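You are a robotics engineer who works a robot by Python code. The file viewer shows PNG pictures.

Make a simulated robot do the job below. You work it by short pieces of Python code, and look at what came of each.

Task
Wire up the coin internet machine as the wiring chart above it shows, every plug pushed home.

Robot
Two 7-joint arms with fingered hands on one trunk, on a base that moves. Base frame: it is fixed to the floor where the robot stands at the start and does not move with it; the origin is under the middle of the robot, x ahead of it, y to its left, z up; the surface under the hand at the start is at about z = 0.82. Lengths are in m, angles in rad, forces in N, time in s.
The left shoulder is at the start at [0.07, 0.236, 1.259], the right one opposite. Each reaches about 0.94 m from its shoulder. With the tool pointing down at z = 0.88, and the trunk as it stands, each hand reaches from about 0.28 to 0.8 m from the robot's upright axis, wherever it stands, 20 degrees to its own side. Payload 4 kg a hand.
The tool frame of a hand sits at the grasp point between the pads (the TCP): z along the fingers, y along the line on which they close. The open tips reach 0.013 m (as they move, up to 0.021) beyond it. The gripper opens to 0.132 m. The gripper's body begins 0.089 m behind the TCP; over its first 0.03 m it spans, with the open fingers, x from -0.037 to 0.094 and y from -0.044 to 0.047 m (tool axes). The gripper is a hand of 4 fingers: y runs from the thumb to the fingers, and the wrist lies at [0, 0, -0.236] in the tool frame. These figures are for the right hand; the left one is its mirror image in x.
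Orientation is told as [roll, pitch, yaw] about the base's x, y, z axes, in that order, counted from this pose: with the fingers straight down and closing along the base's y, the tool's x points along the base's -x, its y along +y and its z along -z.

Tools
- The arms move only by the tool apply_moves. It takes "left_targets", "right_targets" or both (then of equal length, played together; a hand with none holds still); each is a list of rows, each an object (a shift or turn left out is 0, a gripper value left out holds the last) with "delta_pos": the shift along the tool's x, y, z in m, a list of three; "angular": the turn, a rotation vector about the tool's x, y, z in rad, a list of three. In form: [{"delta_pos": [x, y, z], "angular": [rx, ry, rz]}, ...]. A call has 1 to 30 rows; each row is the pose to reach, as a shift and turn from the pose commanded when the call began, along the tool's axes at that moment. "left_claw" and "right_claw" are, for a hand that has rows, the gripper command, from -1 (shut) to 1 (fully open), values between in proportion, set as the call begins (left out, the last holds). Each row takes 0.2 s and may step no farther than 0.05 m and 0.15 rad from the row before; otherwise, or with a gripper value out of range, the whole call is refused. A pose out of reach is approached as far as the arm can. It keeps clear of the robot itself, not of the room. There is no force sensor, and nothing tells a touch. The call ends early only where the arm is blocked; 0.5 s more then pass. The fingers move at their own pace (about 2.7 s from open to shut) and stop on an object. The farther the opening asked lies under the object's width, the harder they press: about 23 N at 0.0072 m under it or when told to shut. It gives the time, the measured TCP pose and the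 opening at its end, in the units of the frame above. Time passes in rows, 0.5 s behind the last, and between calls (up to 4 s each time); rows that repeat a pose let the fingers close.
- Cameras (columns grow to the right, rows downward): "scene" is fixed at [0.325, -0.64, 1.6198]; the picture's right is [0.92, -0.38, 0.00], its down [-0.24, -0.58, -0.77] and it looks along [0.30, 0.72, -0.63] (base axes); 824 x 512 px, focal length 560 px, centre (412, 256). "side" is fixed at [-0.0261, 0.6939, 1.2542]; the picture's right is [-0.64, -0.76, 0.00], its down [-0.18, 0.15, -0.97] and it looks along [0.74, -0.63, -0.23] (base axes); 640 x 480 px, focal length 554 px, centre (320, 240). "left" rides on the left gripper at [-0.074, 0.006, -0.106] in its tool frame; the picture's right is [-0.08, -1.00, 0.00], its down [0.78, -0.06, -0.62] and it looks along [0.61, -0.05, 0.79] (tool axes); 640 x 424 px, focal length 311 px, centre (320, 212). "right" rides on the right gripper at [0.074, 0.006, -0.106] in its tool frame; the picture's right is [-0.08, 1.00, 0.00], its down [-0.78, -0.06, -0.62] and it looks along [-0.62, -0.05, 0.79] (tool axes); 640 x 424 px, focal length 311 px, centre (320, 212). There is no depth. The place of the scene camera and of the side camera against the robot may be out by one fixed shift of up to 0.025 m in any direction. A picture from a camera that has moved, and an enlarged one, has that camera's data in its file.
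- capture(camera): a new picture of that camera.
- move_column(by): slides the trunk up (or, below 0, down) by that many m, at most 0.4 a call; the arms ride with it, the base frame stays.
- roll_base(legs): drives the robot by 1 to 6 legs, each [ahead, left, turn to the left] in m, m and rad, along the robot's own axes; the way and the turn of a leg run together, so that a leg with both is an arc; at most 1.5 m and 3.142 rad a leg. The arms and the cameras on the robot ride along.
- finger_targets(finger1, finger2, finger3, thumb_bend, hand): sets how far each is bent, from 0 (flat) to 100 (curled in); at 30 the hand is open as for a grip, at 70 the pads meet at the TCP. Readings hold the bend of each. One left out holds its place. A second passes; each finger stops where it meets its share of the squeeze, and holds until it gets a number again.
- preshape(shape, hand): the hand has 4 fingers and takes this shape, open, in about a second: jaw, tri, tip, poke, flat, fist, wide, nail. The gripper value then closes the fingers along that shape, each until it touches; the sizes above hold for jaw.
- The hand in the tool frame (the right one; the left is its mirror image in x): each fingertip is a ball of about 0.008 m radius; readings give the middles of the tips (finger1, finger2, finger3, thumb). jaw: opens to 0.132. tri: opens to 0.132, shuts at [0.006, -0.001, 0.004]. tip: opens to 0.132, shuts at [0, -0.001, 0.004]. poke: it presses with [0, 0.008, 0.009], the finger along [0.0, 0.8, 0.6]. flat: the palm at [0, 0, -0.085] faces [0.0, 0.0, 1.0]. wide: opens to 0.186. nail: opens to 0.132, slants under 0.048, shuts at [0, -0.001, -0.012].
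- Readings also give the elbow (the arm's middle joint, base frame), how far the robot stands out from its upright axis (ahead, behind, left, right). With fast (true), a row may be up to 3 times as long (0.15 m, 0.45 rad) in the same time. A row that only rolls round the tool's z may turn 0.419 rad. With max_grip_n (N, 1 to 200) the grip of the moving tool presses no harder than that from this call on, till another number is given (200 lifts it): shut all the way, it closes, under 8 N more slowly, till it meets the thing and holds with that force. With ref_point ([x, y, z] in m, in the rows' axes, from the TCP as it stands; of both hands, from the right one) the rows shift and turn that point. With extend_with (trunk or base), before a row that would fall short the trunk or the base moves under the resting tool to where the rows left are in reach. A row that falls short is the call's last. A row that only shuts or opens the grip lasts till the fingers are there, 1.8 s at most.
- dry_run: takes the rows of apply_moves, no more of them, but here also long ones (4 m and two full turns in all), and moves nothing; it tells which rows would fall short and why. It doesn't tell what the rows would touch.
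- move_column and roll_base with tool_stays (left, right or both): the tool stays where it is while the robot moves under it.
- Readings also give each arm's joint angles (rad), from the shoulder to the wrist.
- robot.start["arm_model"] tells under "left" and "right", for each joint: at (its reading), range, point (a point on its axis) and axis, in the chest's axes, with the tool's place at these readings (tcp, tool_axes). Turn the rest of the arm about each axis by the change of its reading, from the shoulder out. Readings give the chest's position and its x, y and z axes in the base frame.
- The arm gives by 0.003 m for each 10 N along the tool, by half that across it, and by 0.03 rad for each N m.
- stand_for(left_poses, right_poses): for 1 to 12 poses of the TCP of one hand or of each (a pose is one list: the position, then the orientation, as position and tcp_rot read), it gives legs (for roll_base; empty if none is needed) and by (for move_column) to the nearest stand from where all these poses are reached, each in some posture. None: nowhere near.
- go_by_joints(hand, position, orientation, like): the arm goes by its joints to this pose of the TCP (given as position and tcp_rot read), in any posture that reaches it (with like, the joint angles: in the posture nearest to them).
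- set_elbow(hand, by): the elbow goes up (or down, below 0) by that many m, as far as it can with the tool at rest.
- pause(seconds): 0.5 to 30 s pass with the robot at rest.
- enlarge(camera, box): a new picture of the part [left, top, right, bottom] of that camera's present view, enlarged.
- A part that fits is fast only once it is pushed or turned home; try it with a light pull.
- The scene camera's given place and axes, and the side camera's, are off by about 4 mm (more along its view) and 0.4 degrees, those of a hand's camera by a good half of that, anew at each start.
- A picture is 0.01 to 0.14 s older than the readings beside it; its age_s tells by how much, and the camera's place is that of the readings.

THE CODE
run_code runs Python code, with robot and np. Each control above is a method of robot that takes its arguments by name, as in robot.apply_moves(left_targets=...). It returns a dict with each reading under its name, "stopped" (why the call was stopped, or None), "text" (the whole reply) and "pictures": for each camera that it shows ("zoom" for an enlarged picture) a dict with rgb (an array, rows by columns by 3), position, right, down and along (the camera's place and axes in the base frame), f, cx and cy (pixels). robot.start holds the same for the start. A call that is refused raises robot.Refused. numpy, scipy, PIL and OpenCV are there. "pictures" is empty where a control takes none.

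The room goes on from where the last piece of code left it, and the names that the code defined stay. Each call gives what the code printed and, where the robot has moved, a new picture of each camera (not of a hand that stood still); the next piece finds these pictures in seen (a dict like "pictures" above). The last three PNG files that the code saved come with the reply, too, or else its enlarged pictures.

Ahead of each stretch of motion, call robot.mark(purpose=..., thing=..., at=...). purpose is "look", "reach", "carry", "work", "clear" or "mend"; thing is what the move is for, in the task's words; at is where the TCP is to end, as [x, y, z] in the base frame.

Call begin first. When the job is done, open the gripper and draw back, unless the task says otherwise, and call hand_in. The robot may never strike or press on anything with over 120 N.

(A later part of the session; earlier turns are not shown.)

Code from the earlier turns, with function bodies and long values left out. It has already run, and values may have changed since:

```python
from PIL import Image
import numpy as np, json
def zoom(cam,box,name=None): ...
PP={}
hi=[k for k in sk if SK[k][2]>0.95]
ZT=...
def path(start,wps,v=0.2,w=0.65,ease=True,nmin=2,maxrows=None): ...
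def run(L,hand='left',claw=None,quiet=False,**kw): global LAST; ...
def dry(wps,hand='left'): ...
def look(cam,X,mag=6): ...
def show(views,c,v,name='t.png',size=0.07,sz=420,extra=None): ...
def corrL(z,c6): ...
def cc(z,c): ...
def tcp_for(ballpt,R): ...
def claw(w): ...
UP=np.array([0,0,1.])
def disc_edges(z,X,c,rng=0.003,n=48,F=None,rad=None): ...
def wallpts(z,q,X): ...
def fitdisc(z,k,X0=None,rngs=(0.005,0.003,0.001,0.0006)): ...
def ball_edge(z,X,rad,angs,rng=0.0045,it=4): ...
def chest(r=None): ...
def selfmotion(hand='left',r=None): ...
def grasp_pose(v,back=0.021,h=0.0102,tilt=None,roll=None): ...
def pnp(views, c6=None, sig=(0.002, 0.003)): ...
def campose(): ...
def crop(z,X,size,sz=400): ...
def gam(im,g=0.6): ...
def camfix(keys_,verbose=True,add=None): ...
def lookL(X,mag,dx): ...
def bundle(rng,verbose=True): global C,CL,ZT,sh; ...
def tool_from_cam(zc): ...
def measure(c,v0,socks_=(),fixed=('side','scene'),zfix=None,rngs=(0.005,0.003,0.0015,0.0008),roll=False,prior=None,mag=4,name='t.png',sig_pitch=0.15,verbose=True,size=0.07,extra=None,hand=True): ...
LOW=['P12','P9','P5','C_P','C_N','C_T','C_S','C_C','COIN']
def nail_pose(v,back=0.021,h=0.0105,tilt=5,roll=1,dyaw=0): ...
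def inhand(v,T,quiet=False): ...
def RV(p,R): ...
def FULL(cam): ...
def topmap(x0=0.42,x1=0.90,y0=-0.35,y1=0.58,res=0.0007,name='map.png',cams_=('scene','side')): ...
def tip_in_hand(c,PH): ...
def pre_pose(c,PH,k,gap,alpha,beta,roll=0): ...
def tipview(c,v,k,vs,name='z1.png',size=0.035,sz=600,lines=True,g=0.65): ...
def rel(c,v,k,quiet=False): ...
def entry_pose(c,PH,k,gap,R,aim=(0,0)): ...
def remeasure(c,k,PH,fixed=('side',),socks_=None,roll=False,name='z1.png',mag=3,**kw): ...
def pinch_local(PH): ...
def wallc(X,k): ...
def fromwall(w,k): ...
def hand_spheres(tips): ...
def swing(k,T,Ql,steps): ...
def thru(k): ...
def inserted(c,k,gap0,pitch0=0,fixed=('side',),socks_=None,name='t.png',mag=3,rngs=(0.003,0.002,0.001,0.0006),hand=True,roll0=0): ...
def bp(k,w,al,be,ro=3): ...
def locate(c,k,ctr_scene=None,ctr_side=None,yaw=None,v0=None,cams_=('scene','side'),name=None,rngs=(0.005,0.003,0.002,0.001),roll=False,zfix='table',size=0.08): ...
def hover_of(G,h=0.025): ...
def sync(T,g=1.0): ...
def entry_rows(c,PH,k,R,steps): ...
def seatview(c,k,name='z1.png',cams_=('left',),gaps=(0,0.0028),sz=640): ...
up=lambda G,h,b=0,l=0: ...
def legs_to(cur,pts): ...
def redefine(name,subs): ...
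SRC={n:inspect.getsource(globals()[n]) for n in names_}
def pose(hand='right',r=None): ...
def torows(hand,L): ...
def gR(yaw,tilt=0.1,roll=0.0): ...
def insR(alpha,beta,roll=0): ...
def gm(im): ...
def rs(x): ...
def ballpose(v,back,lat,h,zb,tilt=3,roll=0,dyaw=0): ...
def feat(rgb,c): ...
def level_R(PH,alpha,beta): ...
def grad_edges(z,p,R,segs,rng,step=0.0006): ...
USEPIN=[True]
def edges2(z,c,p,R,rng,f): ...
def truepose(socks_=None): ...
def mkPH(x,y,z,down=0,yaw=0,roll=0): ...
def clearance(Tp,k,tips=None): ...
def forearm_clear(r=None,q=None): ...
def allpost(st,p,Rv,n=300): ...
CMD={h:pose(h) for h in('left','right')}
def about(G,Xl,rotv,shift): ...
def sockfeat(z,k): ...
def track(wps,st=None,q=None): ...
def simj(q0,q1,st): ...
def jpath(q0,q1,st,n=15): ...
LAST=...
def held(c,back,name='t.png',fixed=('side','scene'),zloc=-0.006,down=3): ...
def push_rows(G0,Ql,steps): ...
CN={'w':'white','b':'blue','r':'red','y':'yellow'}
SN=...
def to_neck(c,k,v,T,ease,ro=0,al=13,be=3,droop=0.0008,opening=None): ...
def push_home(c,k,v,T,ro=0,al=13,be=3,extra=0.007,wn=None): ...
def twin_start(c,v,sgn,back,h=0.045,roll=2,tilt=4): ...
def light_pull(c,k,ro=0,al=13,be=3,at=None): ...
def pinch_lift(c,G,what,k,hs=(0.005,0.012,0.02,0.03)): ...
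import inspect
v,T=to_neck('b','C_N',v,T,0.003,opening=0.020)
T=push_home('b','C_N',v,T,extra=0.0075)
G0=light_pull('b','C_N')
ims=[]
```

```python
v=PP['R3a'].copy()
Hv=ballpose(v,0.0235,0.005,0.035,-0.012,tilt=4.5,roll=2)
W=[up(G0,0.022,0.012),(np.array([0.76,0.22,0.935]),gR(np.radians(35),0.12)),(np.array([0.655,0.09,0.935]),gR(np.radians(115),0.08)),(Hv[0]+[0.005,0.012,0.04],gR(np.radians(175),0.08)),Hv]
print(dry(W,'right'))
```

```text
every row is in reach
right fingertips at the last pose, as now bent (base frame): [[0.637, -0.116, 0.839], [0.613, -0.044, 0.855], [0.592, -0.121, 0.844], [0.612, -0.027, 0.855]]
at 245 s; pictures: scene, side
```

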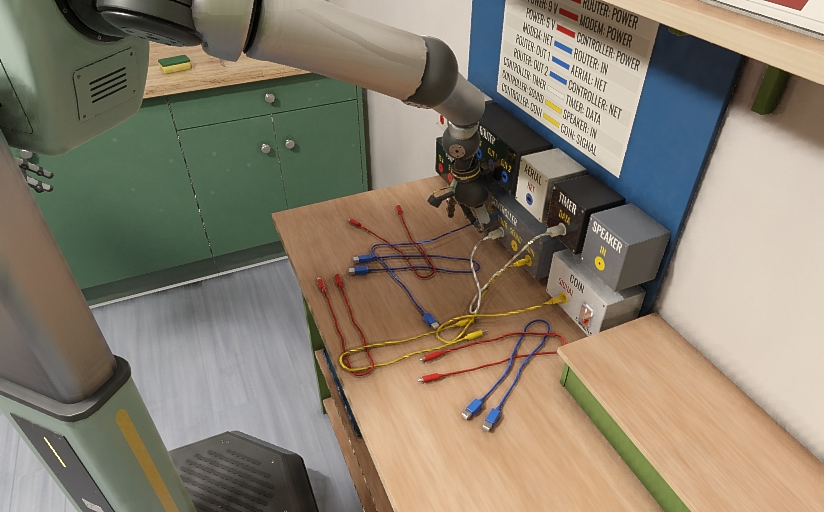

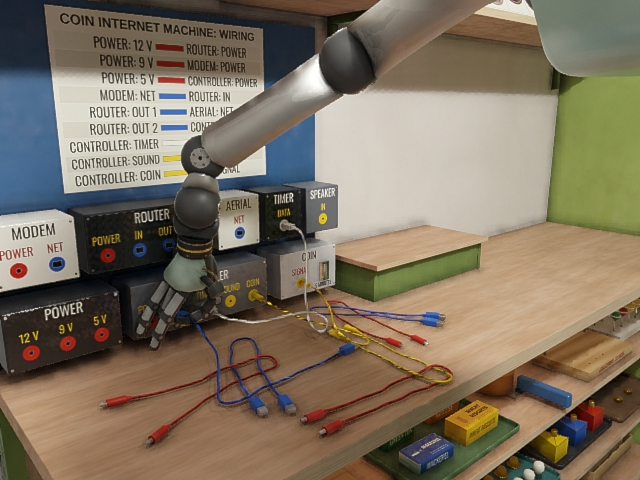

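```python
robot.mark(purpose='clear',thing='blue plug in CONTROLLER NET socket',at=W[0][0].tolist())
run([G0]*3,claw=claw(0.024),max_grip_n=200,quiet=True)
robot.mark(purpose='reach',thing='first plug of a red lead',at=Hv[0].tolist())
run(path(G0,W,v=0.16,w=0.7))
print(LAST['right_fingertips'],LAST['right_bend'])
v,T,vs=measure('r',v,LOW+hi,zfix=ZT+0.0061,mag=3)
```

```text
t 252.4 stopped None | pos [ 0.6107 -0.0389  0.8423] err mm [-0.2 -0.2 -0.8] rot err [ 0.0011 -0.0015  0.001 ] | grip 0.025 q [0.944, 1.433, -2.059, 1.686, -0.539, -0.143, -2.204] chest z 1.4615
[[0.0227, 0.1003, -0.0104], [0.0, 0.0202, -0.0115], [-0.0234, 0.0986, -0.0094], [-0.0006, -0.0214, -0.0131]] [2.0, 68.0, 4.0, 52.0]
plug [ 0.588  -0.0331  0.8254] [181.9  -0.2   0. ] [('right', 102, 0.19), ('side', 53, 0.16), ('scene', 48, 0.09)] sockets []
tcp [ 0.6112 -0.0389  0.8418] vs cmd mm [ 0.4 -0.1 -1.4] [-0.0001 -0.0012  0.0022]
at 252 s; pictures: scene, right, side, t.png
```

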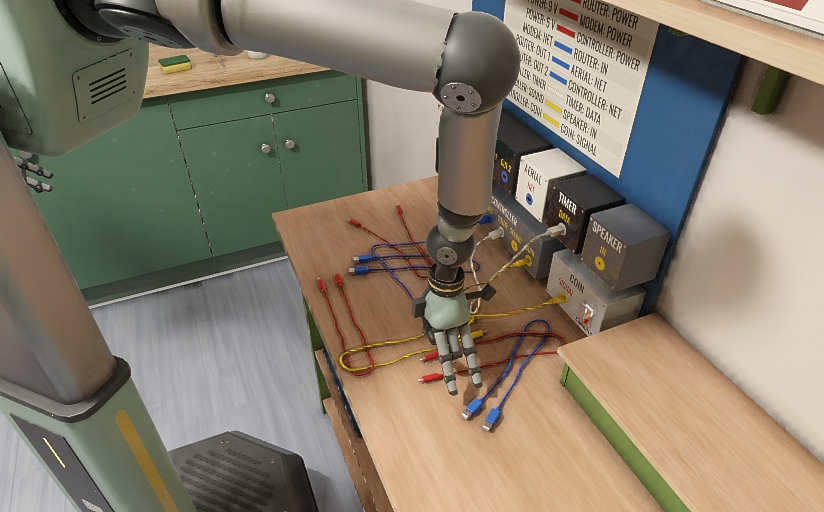

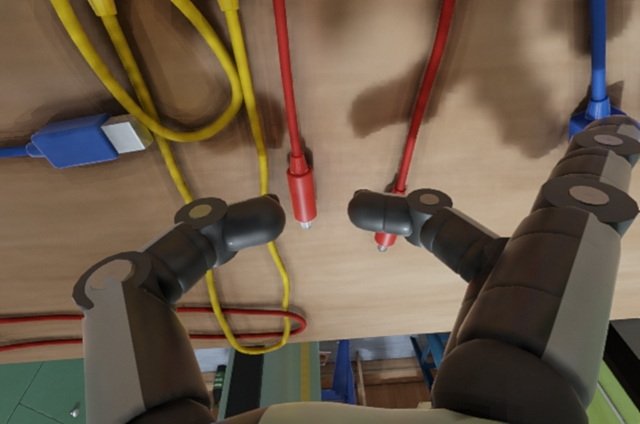

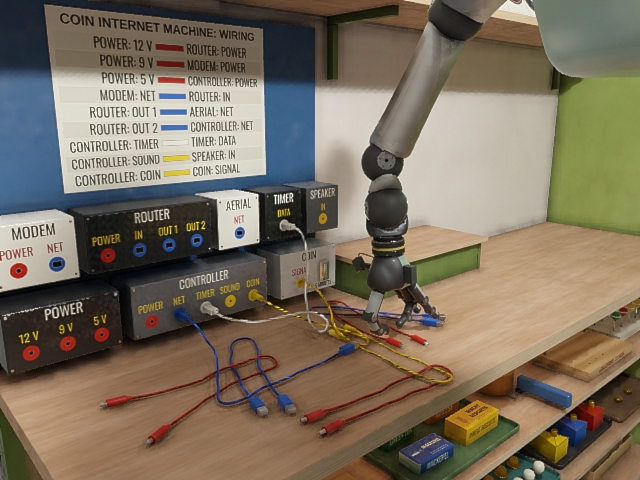

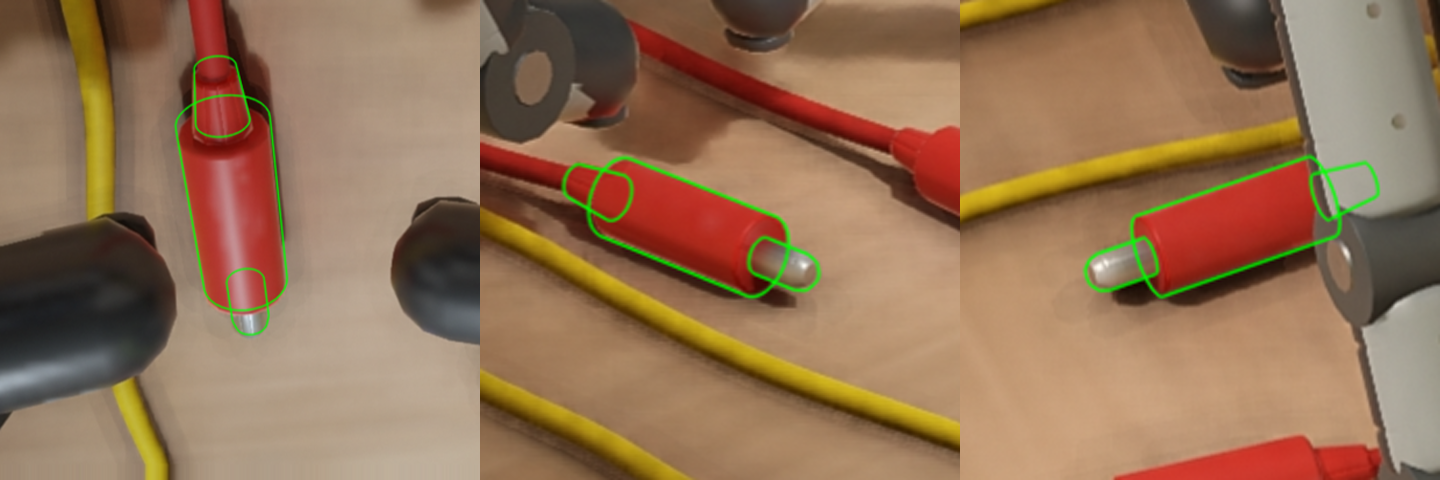

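```python
sync(T,0.7)
B=lambda lat,h:ballpose(v,0.0235,lat,h,-0.012,tilt=4.5,roll=2)
run(path(CMD['right'],[B(0.005,0.0138)],v=0.05,nmin=3)+[B(0.008,0.0135),B(0.012,0.0132),B(0.016,0.012),B(0.018,0.0105),B(0.017,0.0100)])
v0=v.copy();v0[:3]+=0.011*np.array([-np.sin(v[3]),np.cos(v[3]),0])
v,T,vs=measure('r',v0,LOW+hi,zfix=ZT+0.0057,mag=3);inhand(v,T);
```

```text
t 254.8 stopped None | pos [ 0.613  -0.0502  0.819 ] err mm [1.9 0.6 0.9] rot err [-0.0038 -0.0046  0.007 ] | grip 0.0247 q [0.887, 1.386, -2.073, 1.606, -0.469, -0.113, -2.21] chest z 1.4615
plug [ 0.5877 -0.0458  0.8254] [183.5  -0.2   0. ] [('right', 107, 0.16), ('side', 44, 0.27), ('scene', 41, 0.14)] sockets []
tcp [ 0.6135 -0.0514  0.8197] vs cmd mm [ 2.3 -0.6  1.6] [-0.0037 -0.0042  0.0068]
in hand: shoulder [25.9  6.4 -4. ] axis at pinch (y,z) mm [ 7.  -5.9] nose-down 4.2 yaw(to fingers) -1.3
at 255 s; pictures: scene, right, side, t.png
```

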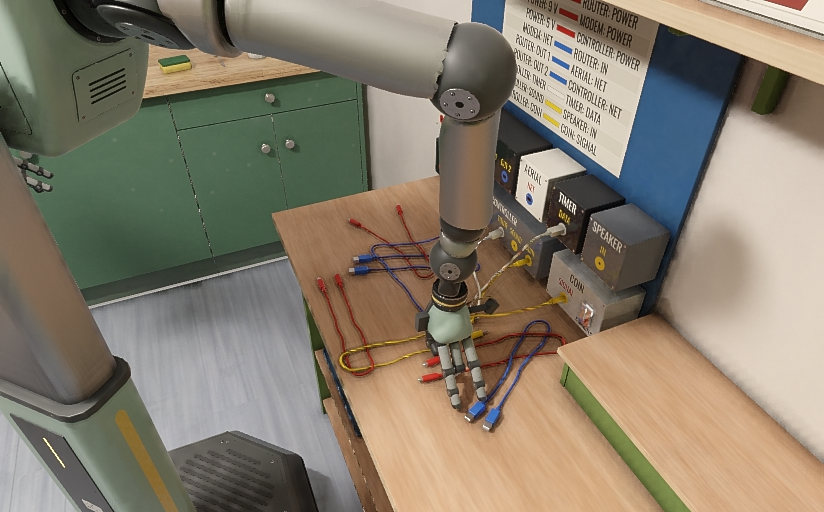

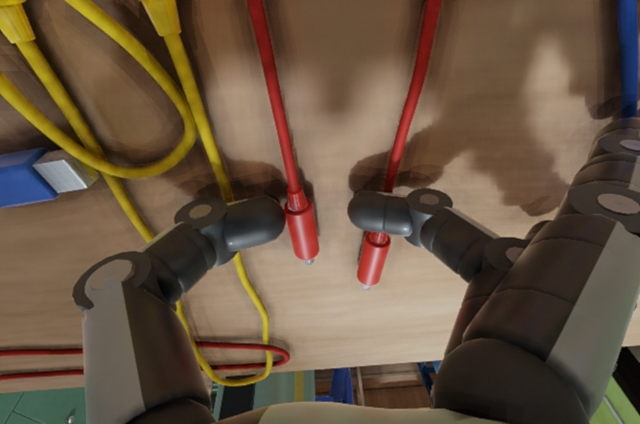

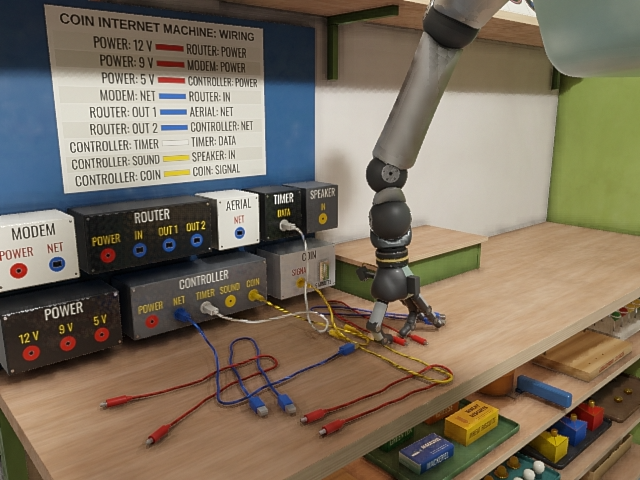

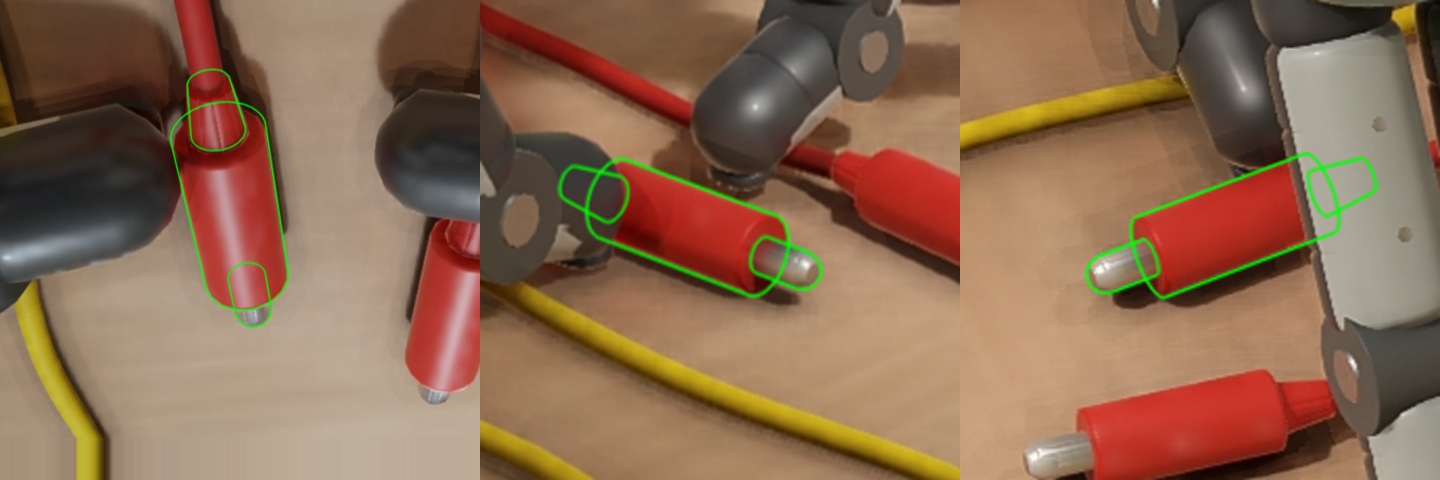

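```python
sync(T,0.7)
G=ballpose(v,0.0232,0.002,0.0095,-0.012,tilt=4.5,roll=1)
run([G],quiet=True)
pinch_lift('r',G,'first plug of a red lead','C_P')
v,T,PH=held('r',0.0232)
```

```text
t 259.1 stopped None | pos [ 0.6086 -0.0459  0.8487] err mm [-1.5  1.8  1.1] rot err [ 0.0063  0.0039 -0.0024] | grip 0.0061 q [0.923, 1.471, -2.042, 1.696, -0.52, -0.119, -2.257] chest z 1.4627
[[0.0222, 0.0926, -0.0042], [-0.0005, 0.0098, -0.0115], [-0.0229, 0.0867, -0.0004], [0.0, -0.014, -0.0119]] [11.0, 74.0, 16.0, 57.0]
plug [ 0.586  -0.0473  0.8552] [-176.2    0.7    0. ] [('right', 93, 0.26), ('side', 44, 0.13), ('scene', 41, 0.1)] sockets []
tcp [ 0.611  -0.0472  0.8487] vs cmd mm [0.9 0.5 1.1] [ 0.0054  0.0033 -0.0017]
in hand: shoulder [25.4  1.3 -4.5] axis at pinch (y,z) mm [ 1.5 -6.9] nose-down 5.4 yaw(to fingers) -0.3
at 259 s; pictures: scene, right, side, t.png
```

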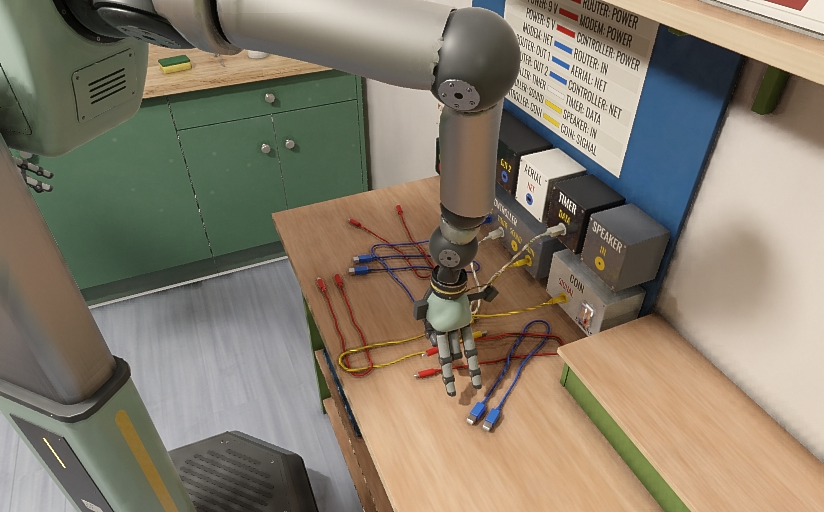

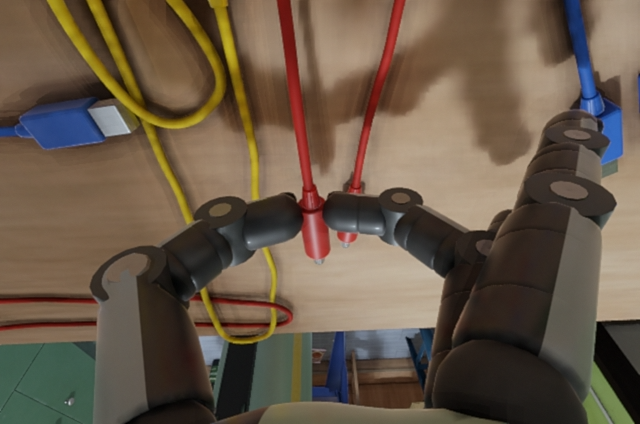

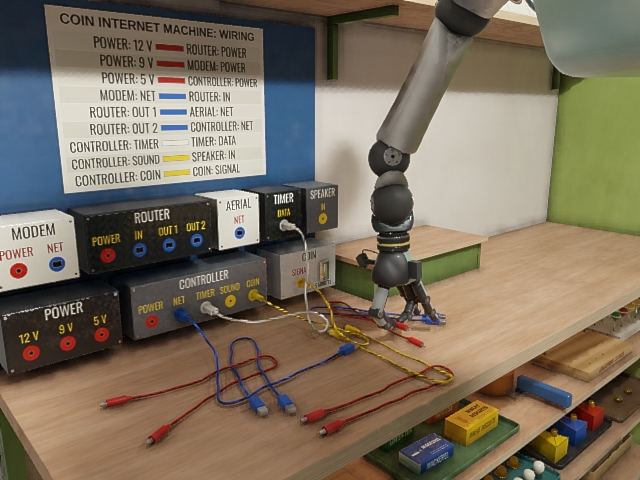

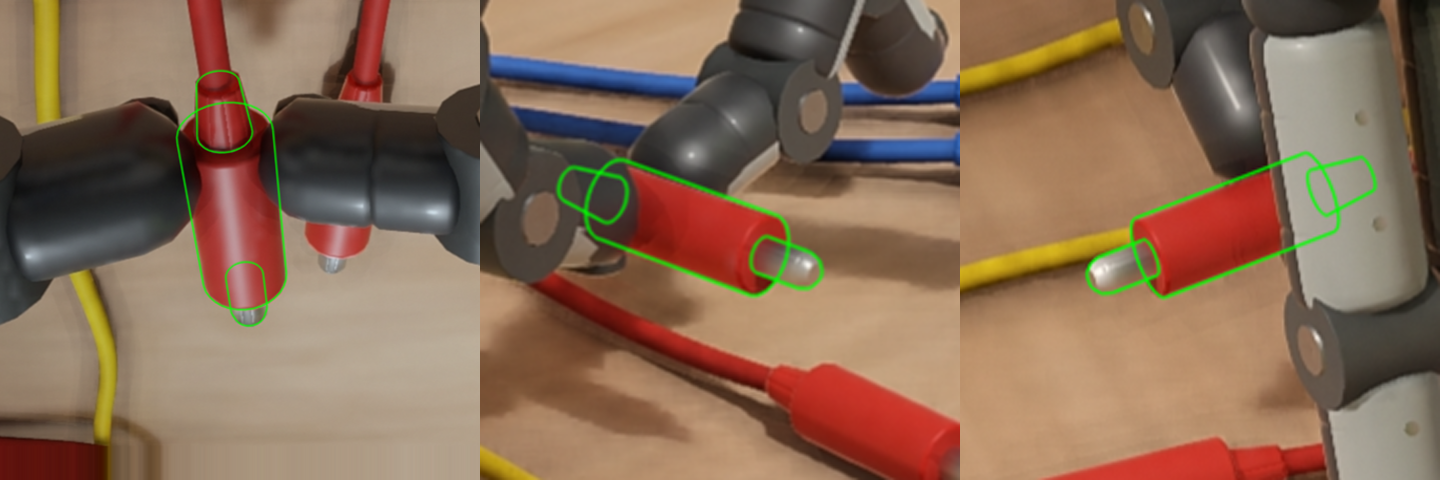

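```python
PRE=entry_pose('r',PH,'C_P',0.009,insR(8.5,3.7,0))
W=[(np.array([0.595,-0.02,0.93]),gR(np.radians(160),0.08)),(np.array([0.60,0.07,0.99]),gR(np.radians(115),0.08)),(np.array([0.65,0.17,0.99]),gR(np.radians(75),0.09))]
print(dry(W+[up(PRE,0.03,0.05),PRE],'right'))
robot.mark(purpose='carry',thing='first plug of a red lead, to CONTROLLER POWER socket',at=PRE[0].tolist())
run(path(CMD['right'],W,v=0.13,w=0.6))
```

```text
every row is in reach
right fingertips at the last pose, as now bent (base frame): [[0.798, 0.4, 0.865], [0.826, 0.32, 0.875], [0.844, 0.399, 0.868], [0.828, 0.296, 0.876]]
t 263.2 stopped None | pos [0.649  0.1703 0.991 ] err mm [-1.   0.3  1. ] rot err [ 0.0027  0.0024 -0.0017] | grip 0.0061 q [1.21, 1.37, -1.707, 1.977, -1.042, -0.257, 0.024] chest z 1.4635
at 263 s; pictures: scene, right, side
```

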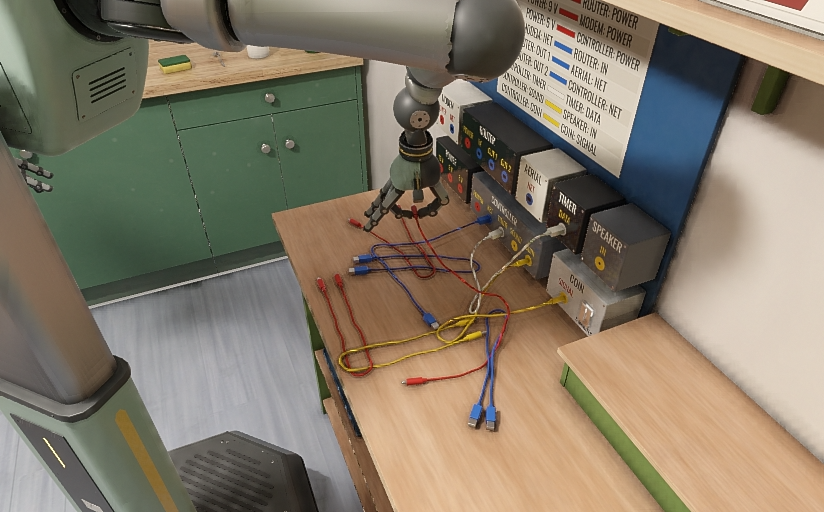

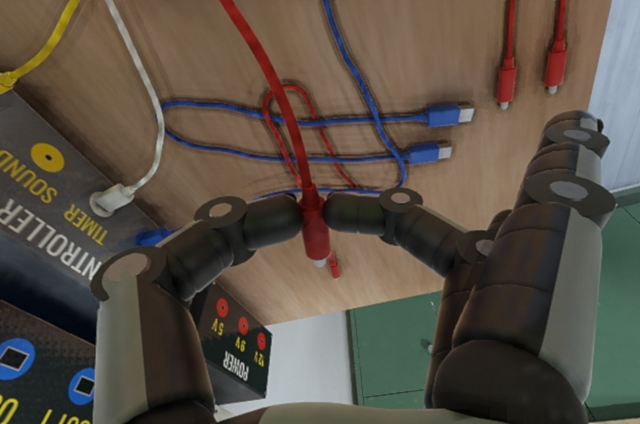

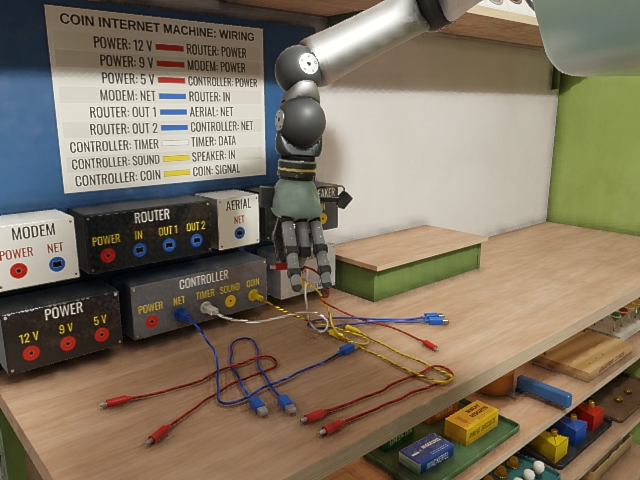

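```python
a=zoom('scene',[400,260,580,440]);b_=zoom('side',[300,260,460,380])
Image.fromarray(a['rgb']).save('a.png');Image.fromarray(b_['rgb']).save('b.png')
```

```text
at 263 s; pictures: a.png, b.png
```

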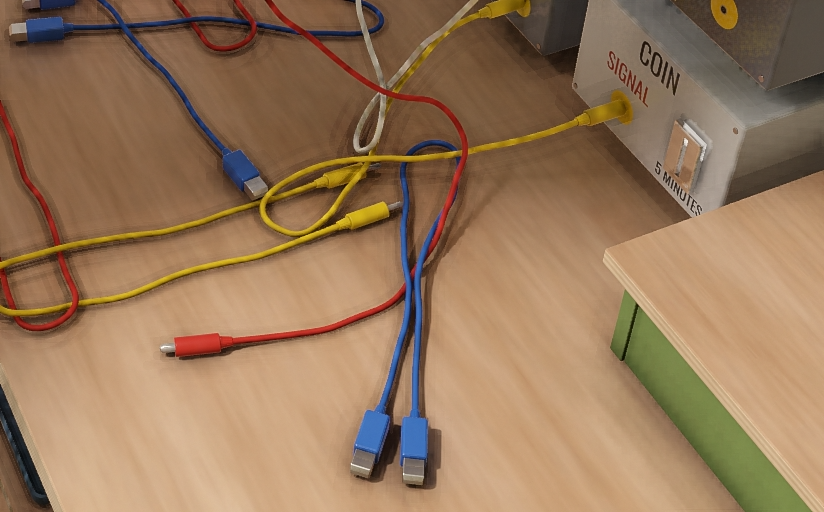

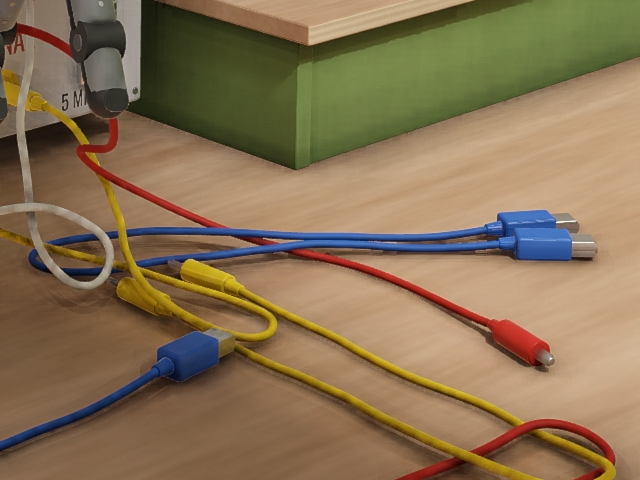

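```python
W=[(np.array([0.73,0.25,0.95]),gR(np.radians(38),0.12)),up(PRE,0.012,0.025),PRE]
run(path(CMD['right'],W,v=0.11,w=0.55))
v,T,PH=remeasure('r','C_P',PH,fixed=('side','scene'),rngs=(0.003,0.002,0.001,0.0006))
print(LAST['right_fingertips'])
```

```text
t 266.8 stopped None | pos [0.8286 0.3111 0.864 ] err mm [0.  0.5 1. ] rot err [ 0.006  -0.0001 -0.0031] | grip 0.006 q [1.077, 0.592, -1.621, 0.663, -0.937, -0.101, 0.794] chest z 1.4627
plug [0.8529 0.3115 0.8725] [ 8.3 -5.1  0. ] [('right', 73, 0.11), ('side', 30, 0.13), ('scene', 18, 0.21)] sockets ['P9', 'C_P']
tcp [0.8294 0.3094 0.8637] vs cmd mm [ 0.9 -1.2  0.6] [ 0.0047 -0.0011 -0.0043]
in hand: shoulder [24.6 -0.1 -5.2] axis at pinch (y,z) mm [ 1.4 -6.7] nose-down 3.5 yaw(to fingers) -3.6
tip gap 9.2  tip off (left,up) -0.06 1.11 | axis hits wall at (left,up) 1.08 1.94 | shoulder gap 19.1 | nose-up 5.1 left 7.0 roll 0.0
[[0.0228, 0.092, -0.0032], [-0.0005, 0.0098, -0.0115], [-0.0229, 0.0867, -0.0004], [-0.001, -0.0145, -0.0123]]
at 267 s; pictures: scene, right, side, z1.png
```

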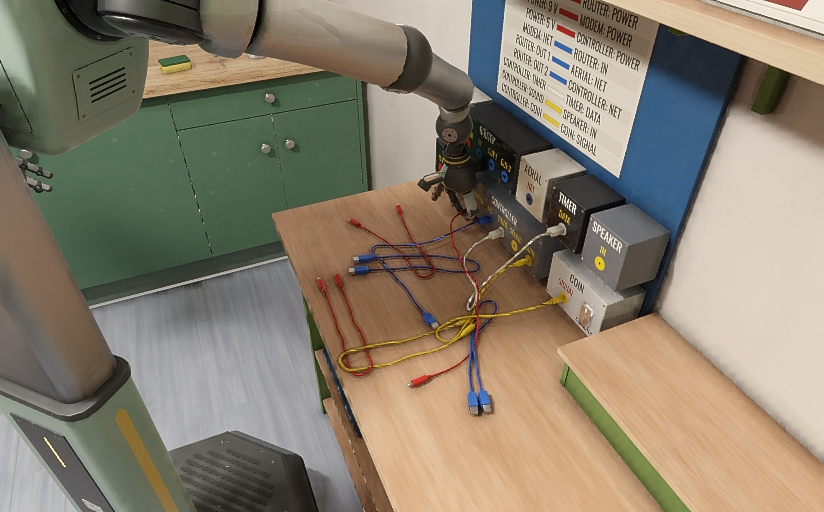

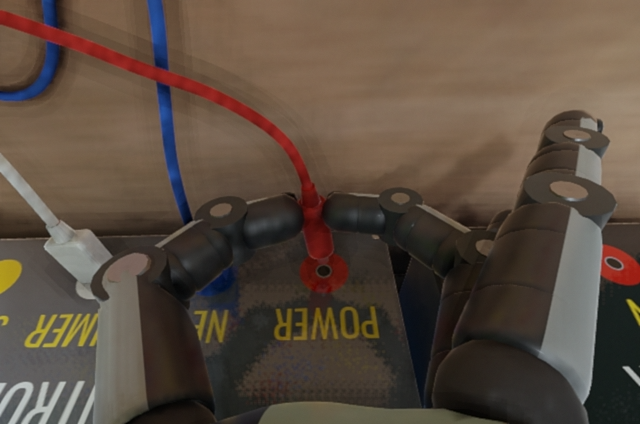

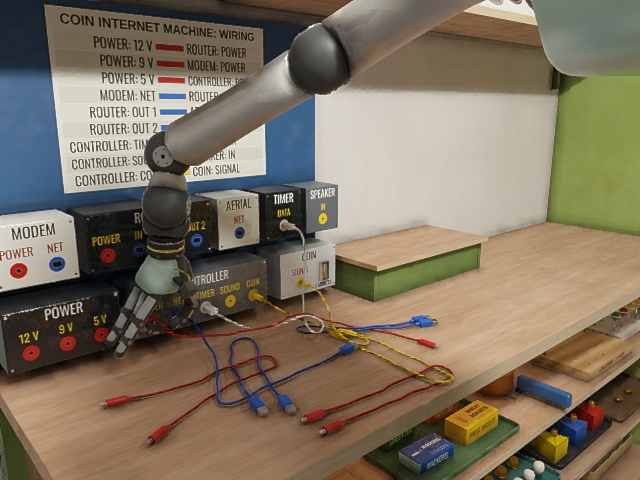

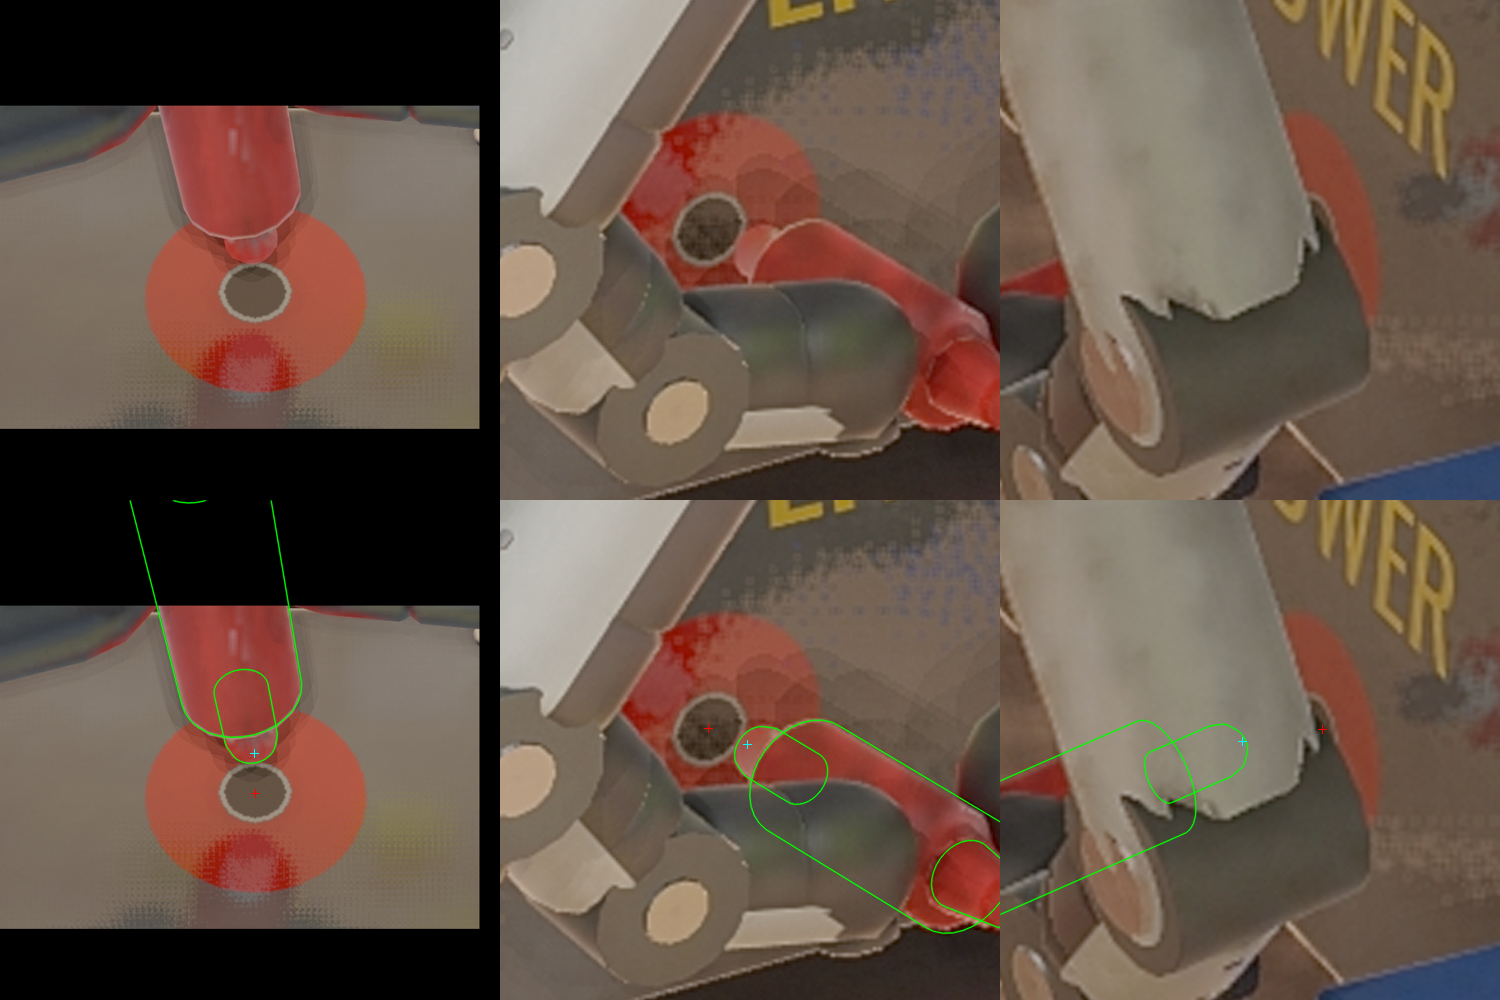

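```python
sync(T,0.8)
R=insR(8,3,0)
L=entry_rows('r',PH,'C_P',R,[(0.006,0),(0.003,0),(0.0008,0),(-0.0012,0),(-0.0028,0.3),(-0.004,0.6)])
print([np.round(clearance(l,'C_P')[0]*1e3,1) for l in L],clearance(L[-1],'C_P'))
robot.mark(purpose='work',thing='enter the red plug into CONTROLLER POWER socket',at=L[-1][0].tolist())
run(L)
USEPIN[0]=False
v,T,PH=remeasure('r','C_P',PH,fixed=('side','scene'))
USEPIN[0]=True
```

```text
[np.float64(11.8), np.float64(8.8), np.float64(6.6), np.float64(4.6), np.float64(3.0), np.float64(1.8)] (0.0018, 12)
t 268.5 stopped None | pos [0.8418 0.3131 0.8649] err mm [-0.7  0.5  0.2] rot err [-0.0011  0.0015  0.0001] | grip 0.0062 q [1.091, 0.48, -1.656, 0.428, -0.951, 0.003, 0.719] chest z 1.4631
plug [0.8645 0.3126 0.8722] [ 4.5 -3.5  0. ] [('right', 57, 0.16), ('side', 23, 0.34), ('scene', 18, 0.25)] sockets ['C_P', 'C_T']
tcp [0.8418 0.3123 0.8641] vs cmd mm [-0.7 -0.3 -0.6] [-0.0018  0.0021  0.0009]
in hand: shoulder [23.6  1.4 -4.9] axis at pinch (y,z) mm [ 1.5 -6.7] nose-down 4.4 yaw(to fingers) -0.2
tip gap -2.5  tip off (left,up) 0.18 0.51 | axis hits wall at (left,up) 0.04 0.36 | shoulder gap 7.5 | nose-up 3.5 left 3.2 roll 0.0
at 268 s; pictures: scene, right, side, z1.png
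```

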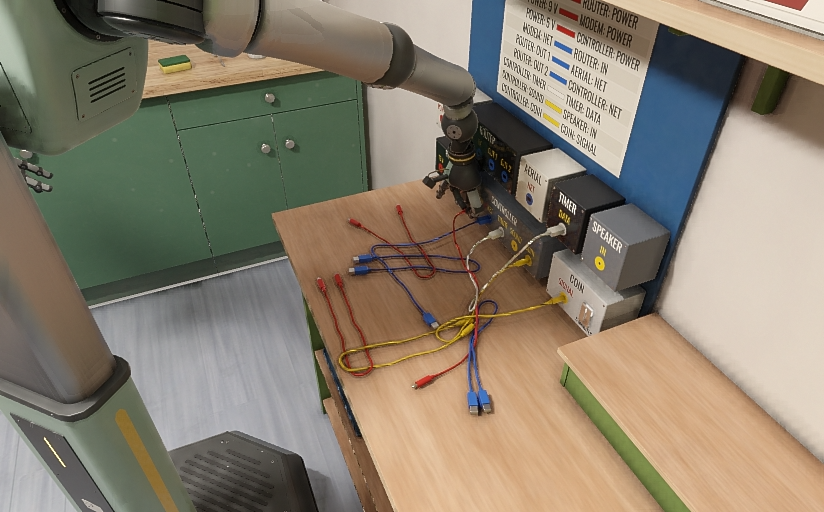

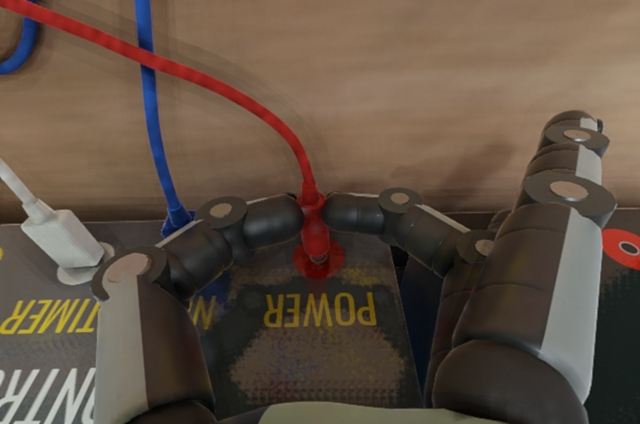

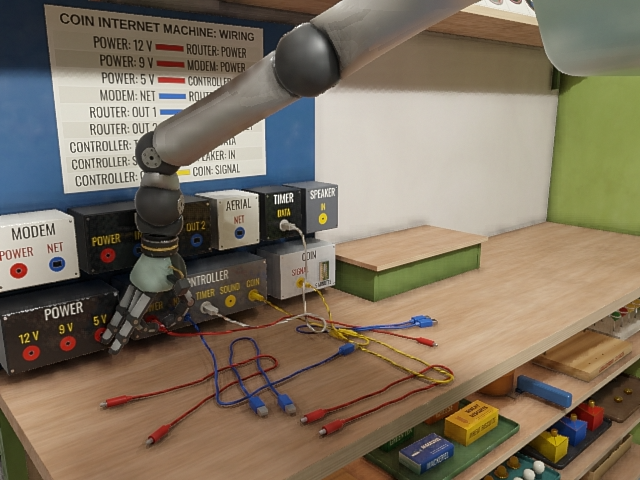

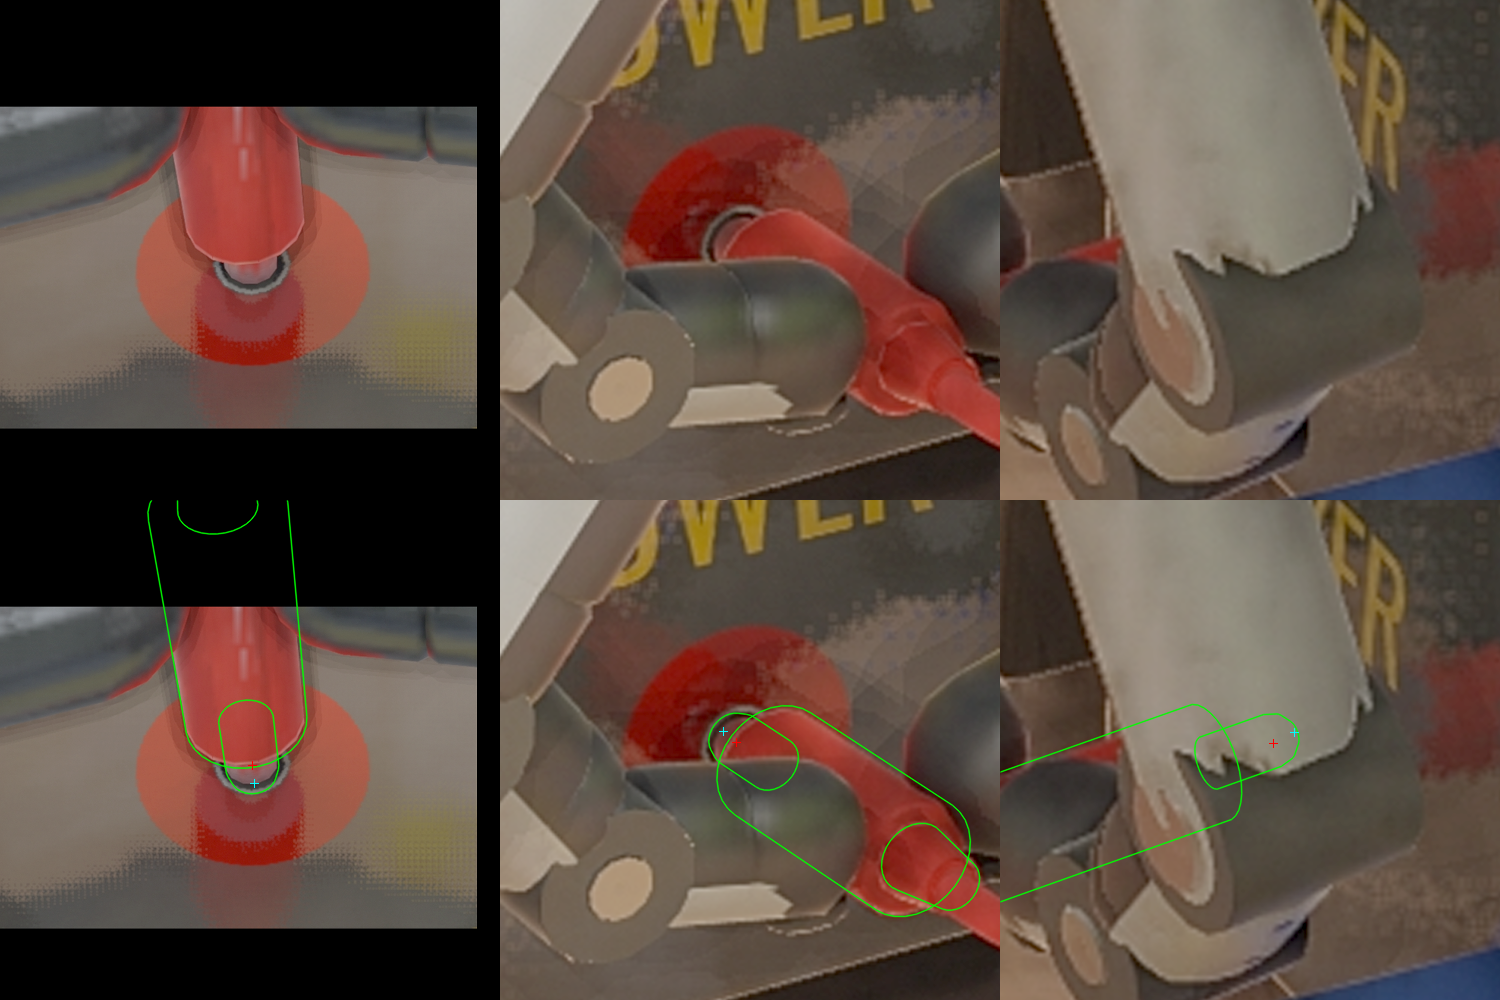

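```python
Ql=pinch_local(PH)
L=push_rows(CMD['right'],Ql,[(0,0,0,0,0),(0.002,0.0004,0.0005,0.6,0),(0.004,0.0007,0.0009,1.2,0),(0.006,0.0009,0.0012,1.8,0),(0.0075,0.001,0.0013,2.2,0)])
print([(np.round(clearance(l,'C_P')[0]*1e3,1),clearance(l,'C_P')[1]) for l in L]);print(dry(L,'right')[:60])
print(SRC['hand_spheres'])
```

```text
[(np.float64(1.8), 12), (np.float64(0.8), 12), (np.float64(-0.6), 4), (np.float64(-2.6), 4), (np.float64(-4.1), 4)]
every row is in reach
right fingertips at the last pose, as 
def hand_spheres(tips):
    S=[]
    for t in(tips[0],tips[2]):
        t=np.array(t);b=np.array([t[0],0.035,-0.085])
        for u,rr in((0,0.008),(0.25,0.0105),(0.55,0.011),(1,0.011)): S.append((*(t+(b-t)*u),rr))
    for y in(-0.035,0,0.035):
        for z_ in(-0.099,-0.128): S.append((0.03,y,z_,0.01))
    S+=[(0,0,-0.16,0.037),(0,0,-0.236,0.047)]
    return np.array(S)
at 268 s; pictures: scene, side
```

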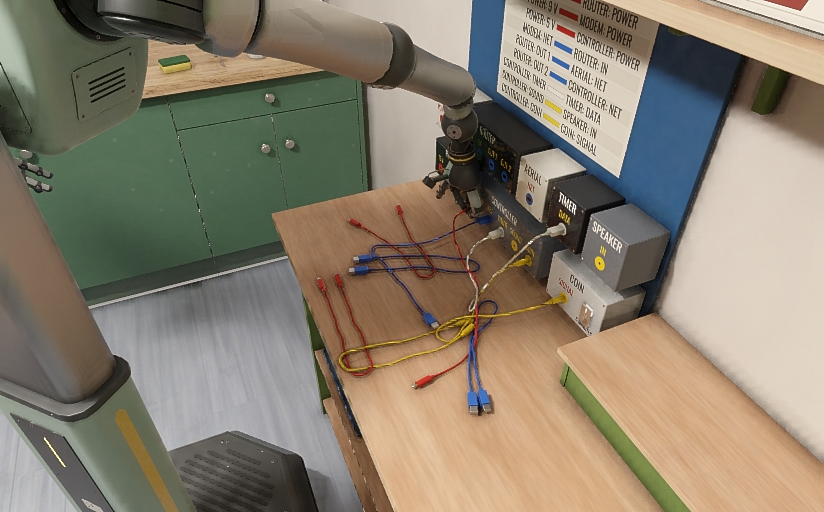

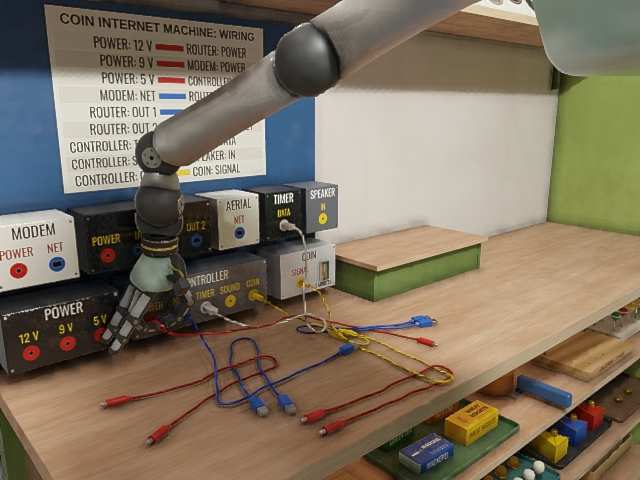

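```python
def firm(c,k,PH,steps,grip=18):
    """steps: (push, left, up, lean, roll, yaw)"""
    Ql=pinch_local(PH);L=[about(G,Ql,UP*np.radians(s[5]),0) for G,s in zip(push_rows(CMD['right'],Ql,[s[:5] for s in steps]),steps)]
    print('clear',[float(np.round(clearance(l,k)[0]*1e3,1)) for l in L])
    robot.mark(purpose='work',thing='press the %s plug into %s socket'%(CN[c],SN[k]),at=L[-1][0].tolist())
    run(L,claw=-1,max_grip_n=grip)
firm('r','C_P',PH,[(0,0,0,0,0,0),(0.002,0.0004,0.0005,0.6,0,0.3),(0.004,0.0007,0.0009,1.2,0,0.6),(0.006,0.0009,0.0012,1.8,0,0.9),(0.0075,0.001,0.0013,2.2,0,1.1)])
USEPIN[0]=False
v,T,vs=inserted('r','C_P',0.0045,pitch0=1.5,fixed=('side','scene'));PH=inhand(v,T)
USEPIN[0]=True;print(LAST['right_fingertips'])
```

```text
clear [1.8, 0.6, -0.5, -1.7, -2.6]
t 269.9 stopped None | pos [0.8457 0.3147 0.8647] err mm [-4.5  0.9 -1.3] rot err [-0.0005  0.0059 -0.0013] | grip 0.0033 q [1.087, 0.52, -1.646, 0.51, -0.922, -0.052, 0.73] chest z 1.4634
plug [0.8677 0.3128 0.8723] [ 3.1 -3.3  0. ] [('right', 47, 0.22), ('side', 21, 0.11), ('scene', 20, 0.18)] sockets ['C_T']
tcp [0.8458 0.3134 0.865 ] vs cmd mm [-4.4 -0.4 -1. ] [-0.001   0.006  -0.0002]
tip gap -5.7  tip off (left,up) 0.03 0.59 | axis hits wall at (left,up) -0.14 0.26 | shoulder gap 4.3 | nose-up 3.3 left 1.8 roll 0.0
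in hand: shoulder [22.7  2.7 -3.5] axis at pinch (y,z) mm [ 1.7 -6.1] nose-down 6.6 yaw(to fingers) 2.3
[[0.0231, 0.0799, 0.0026], [0.0002, 0.009, -0.0113], [-0.0229, 0.084, 0.0021], [-0.0005, -0.0139, -0.0114]]
at 270 s; pictures: scene, right, side, t.png
```

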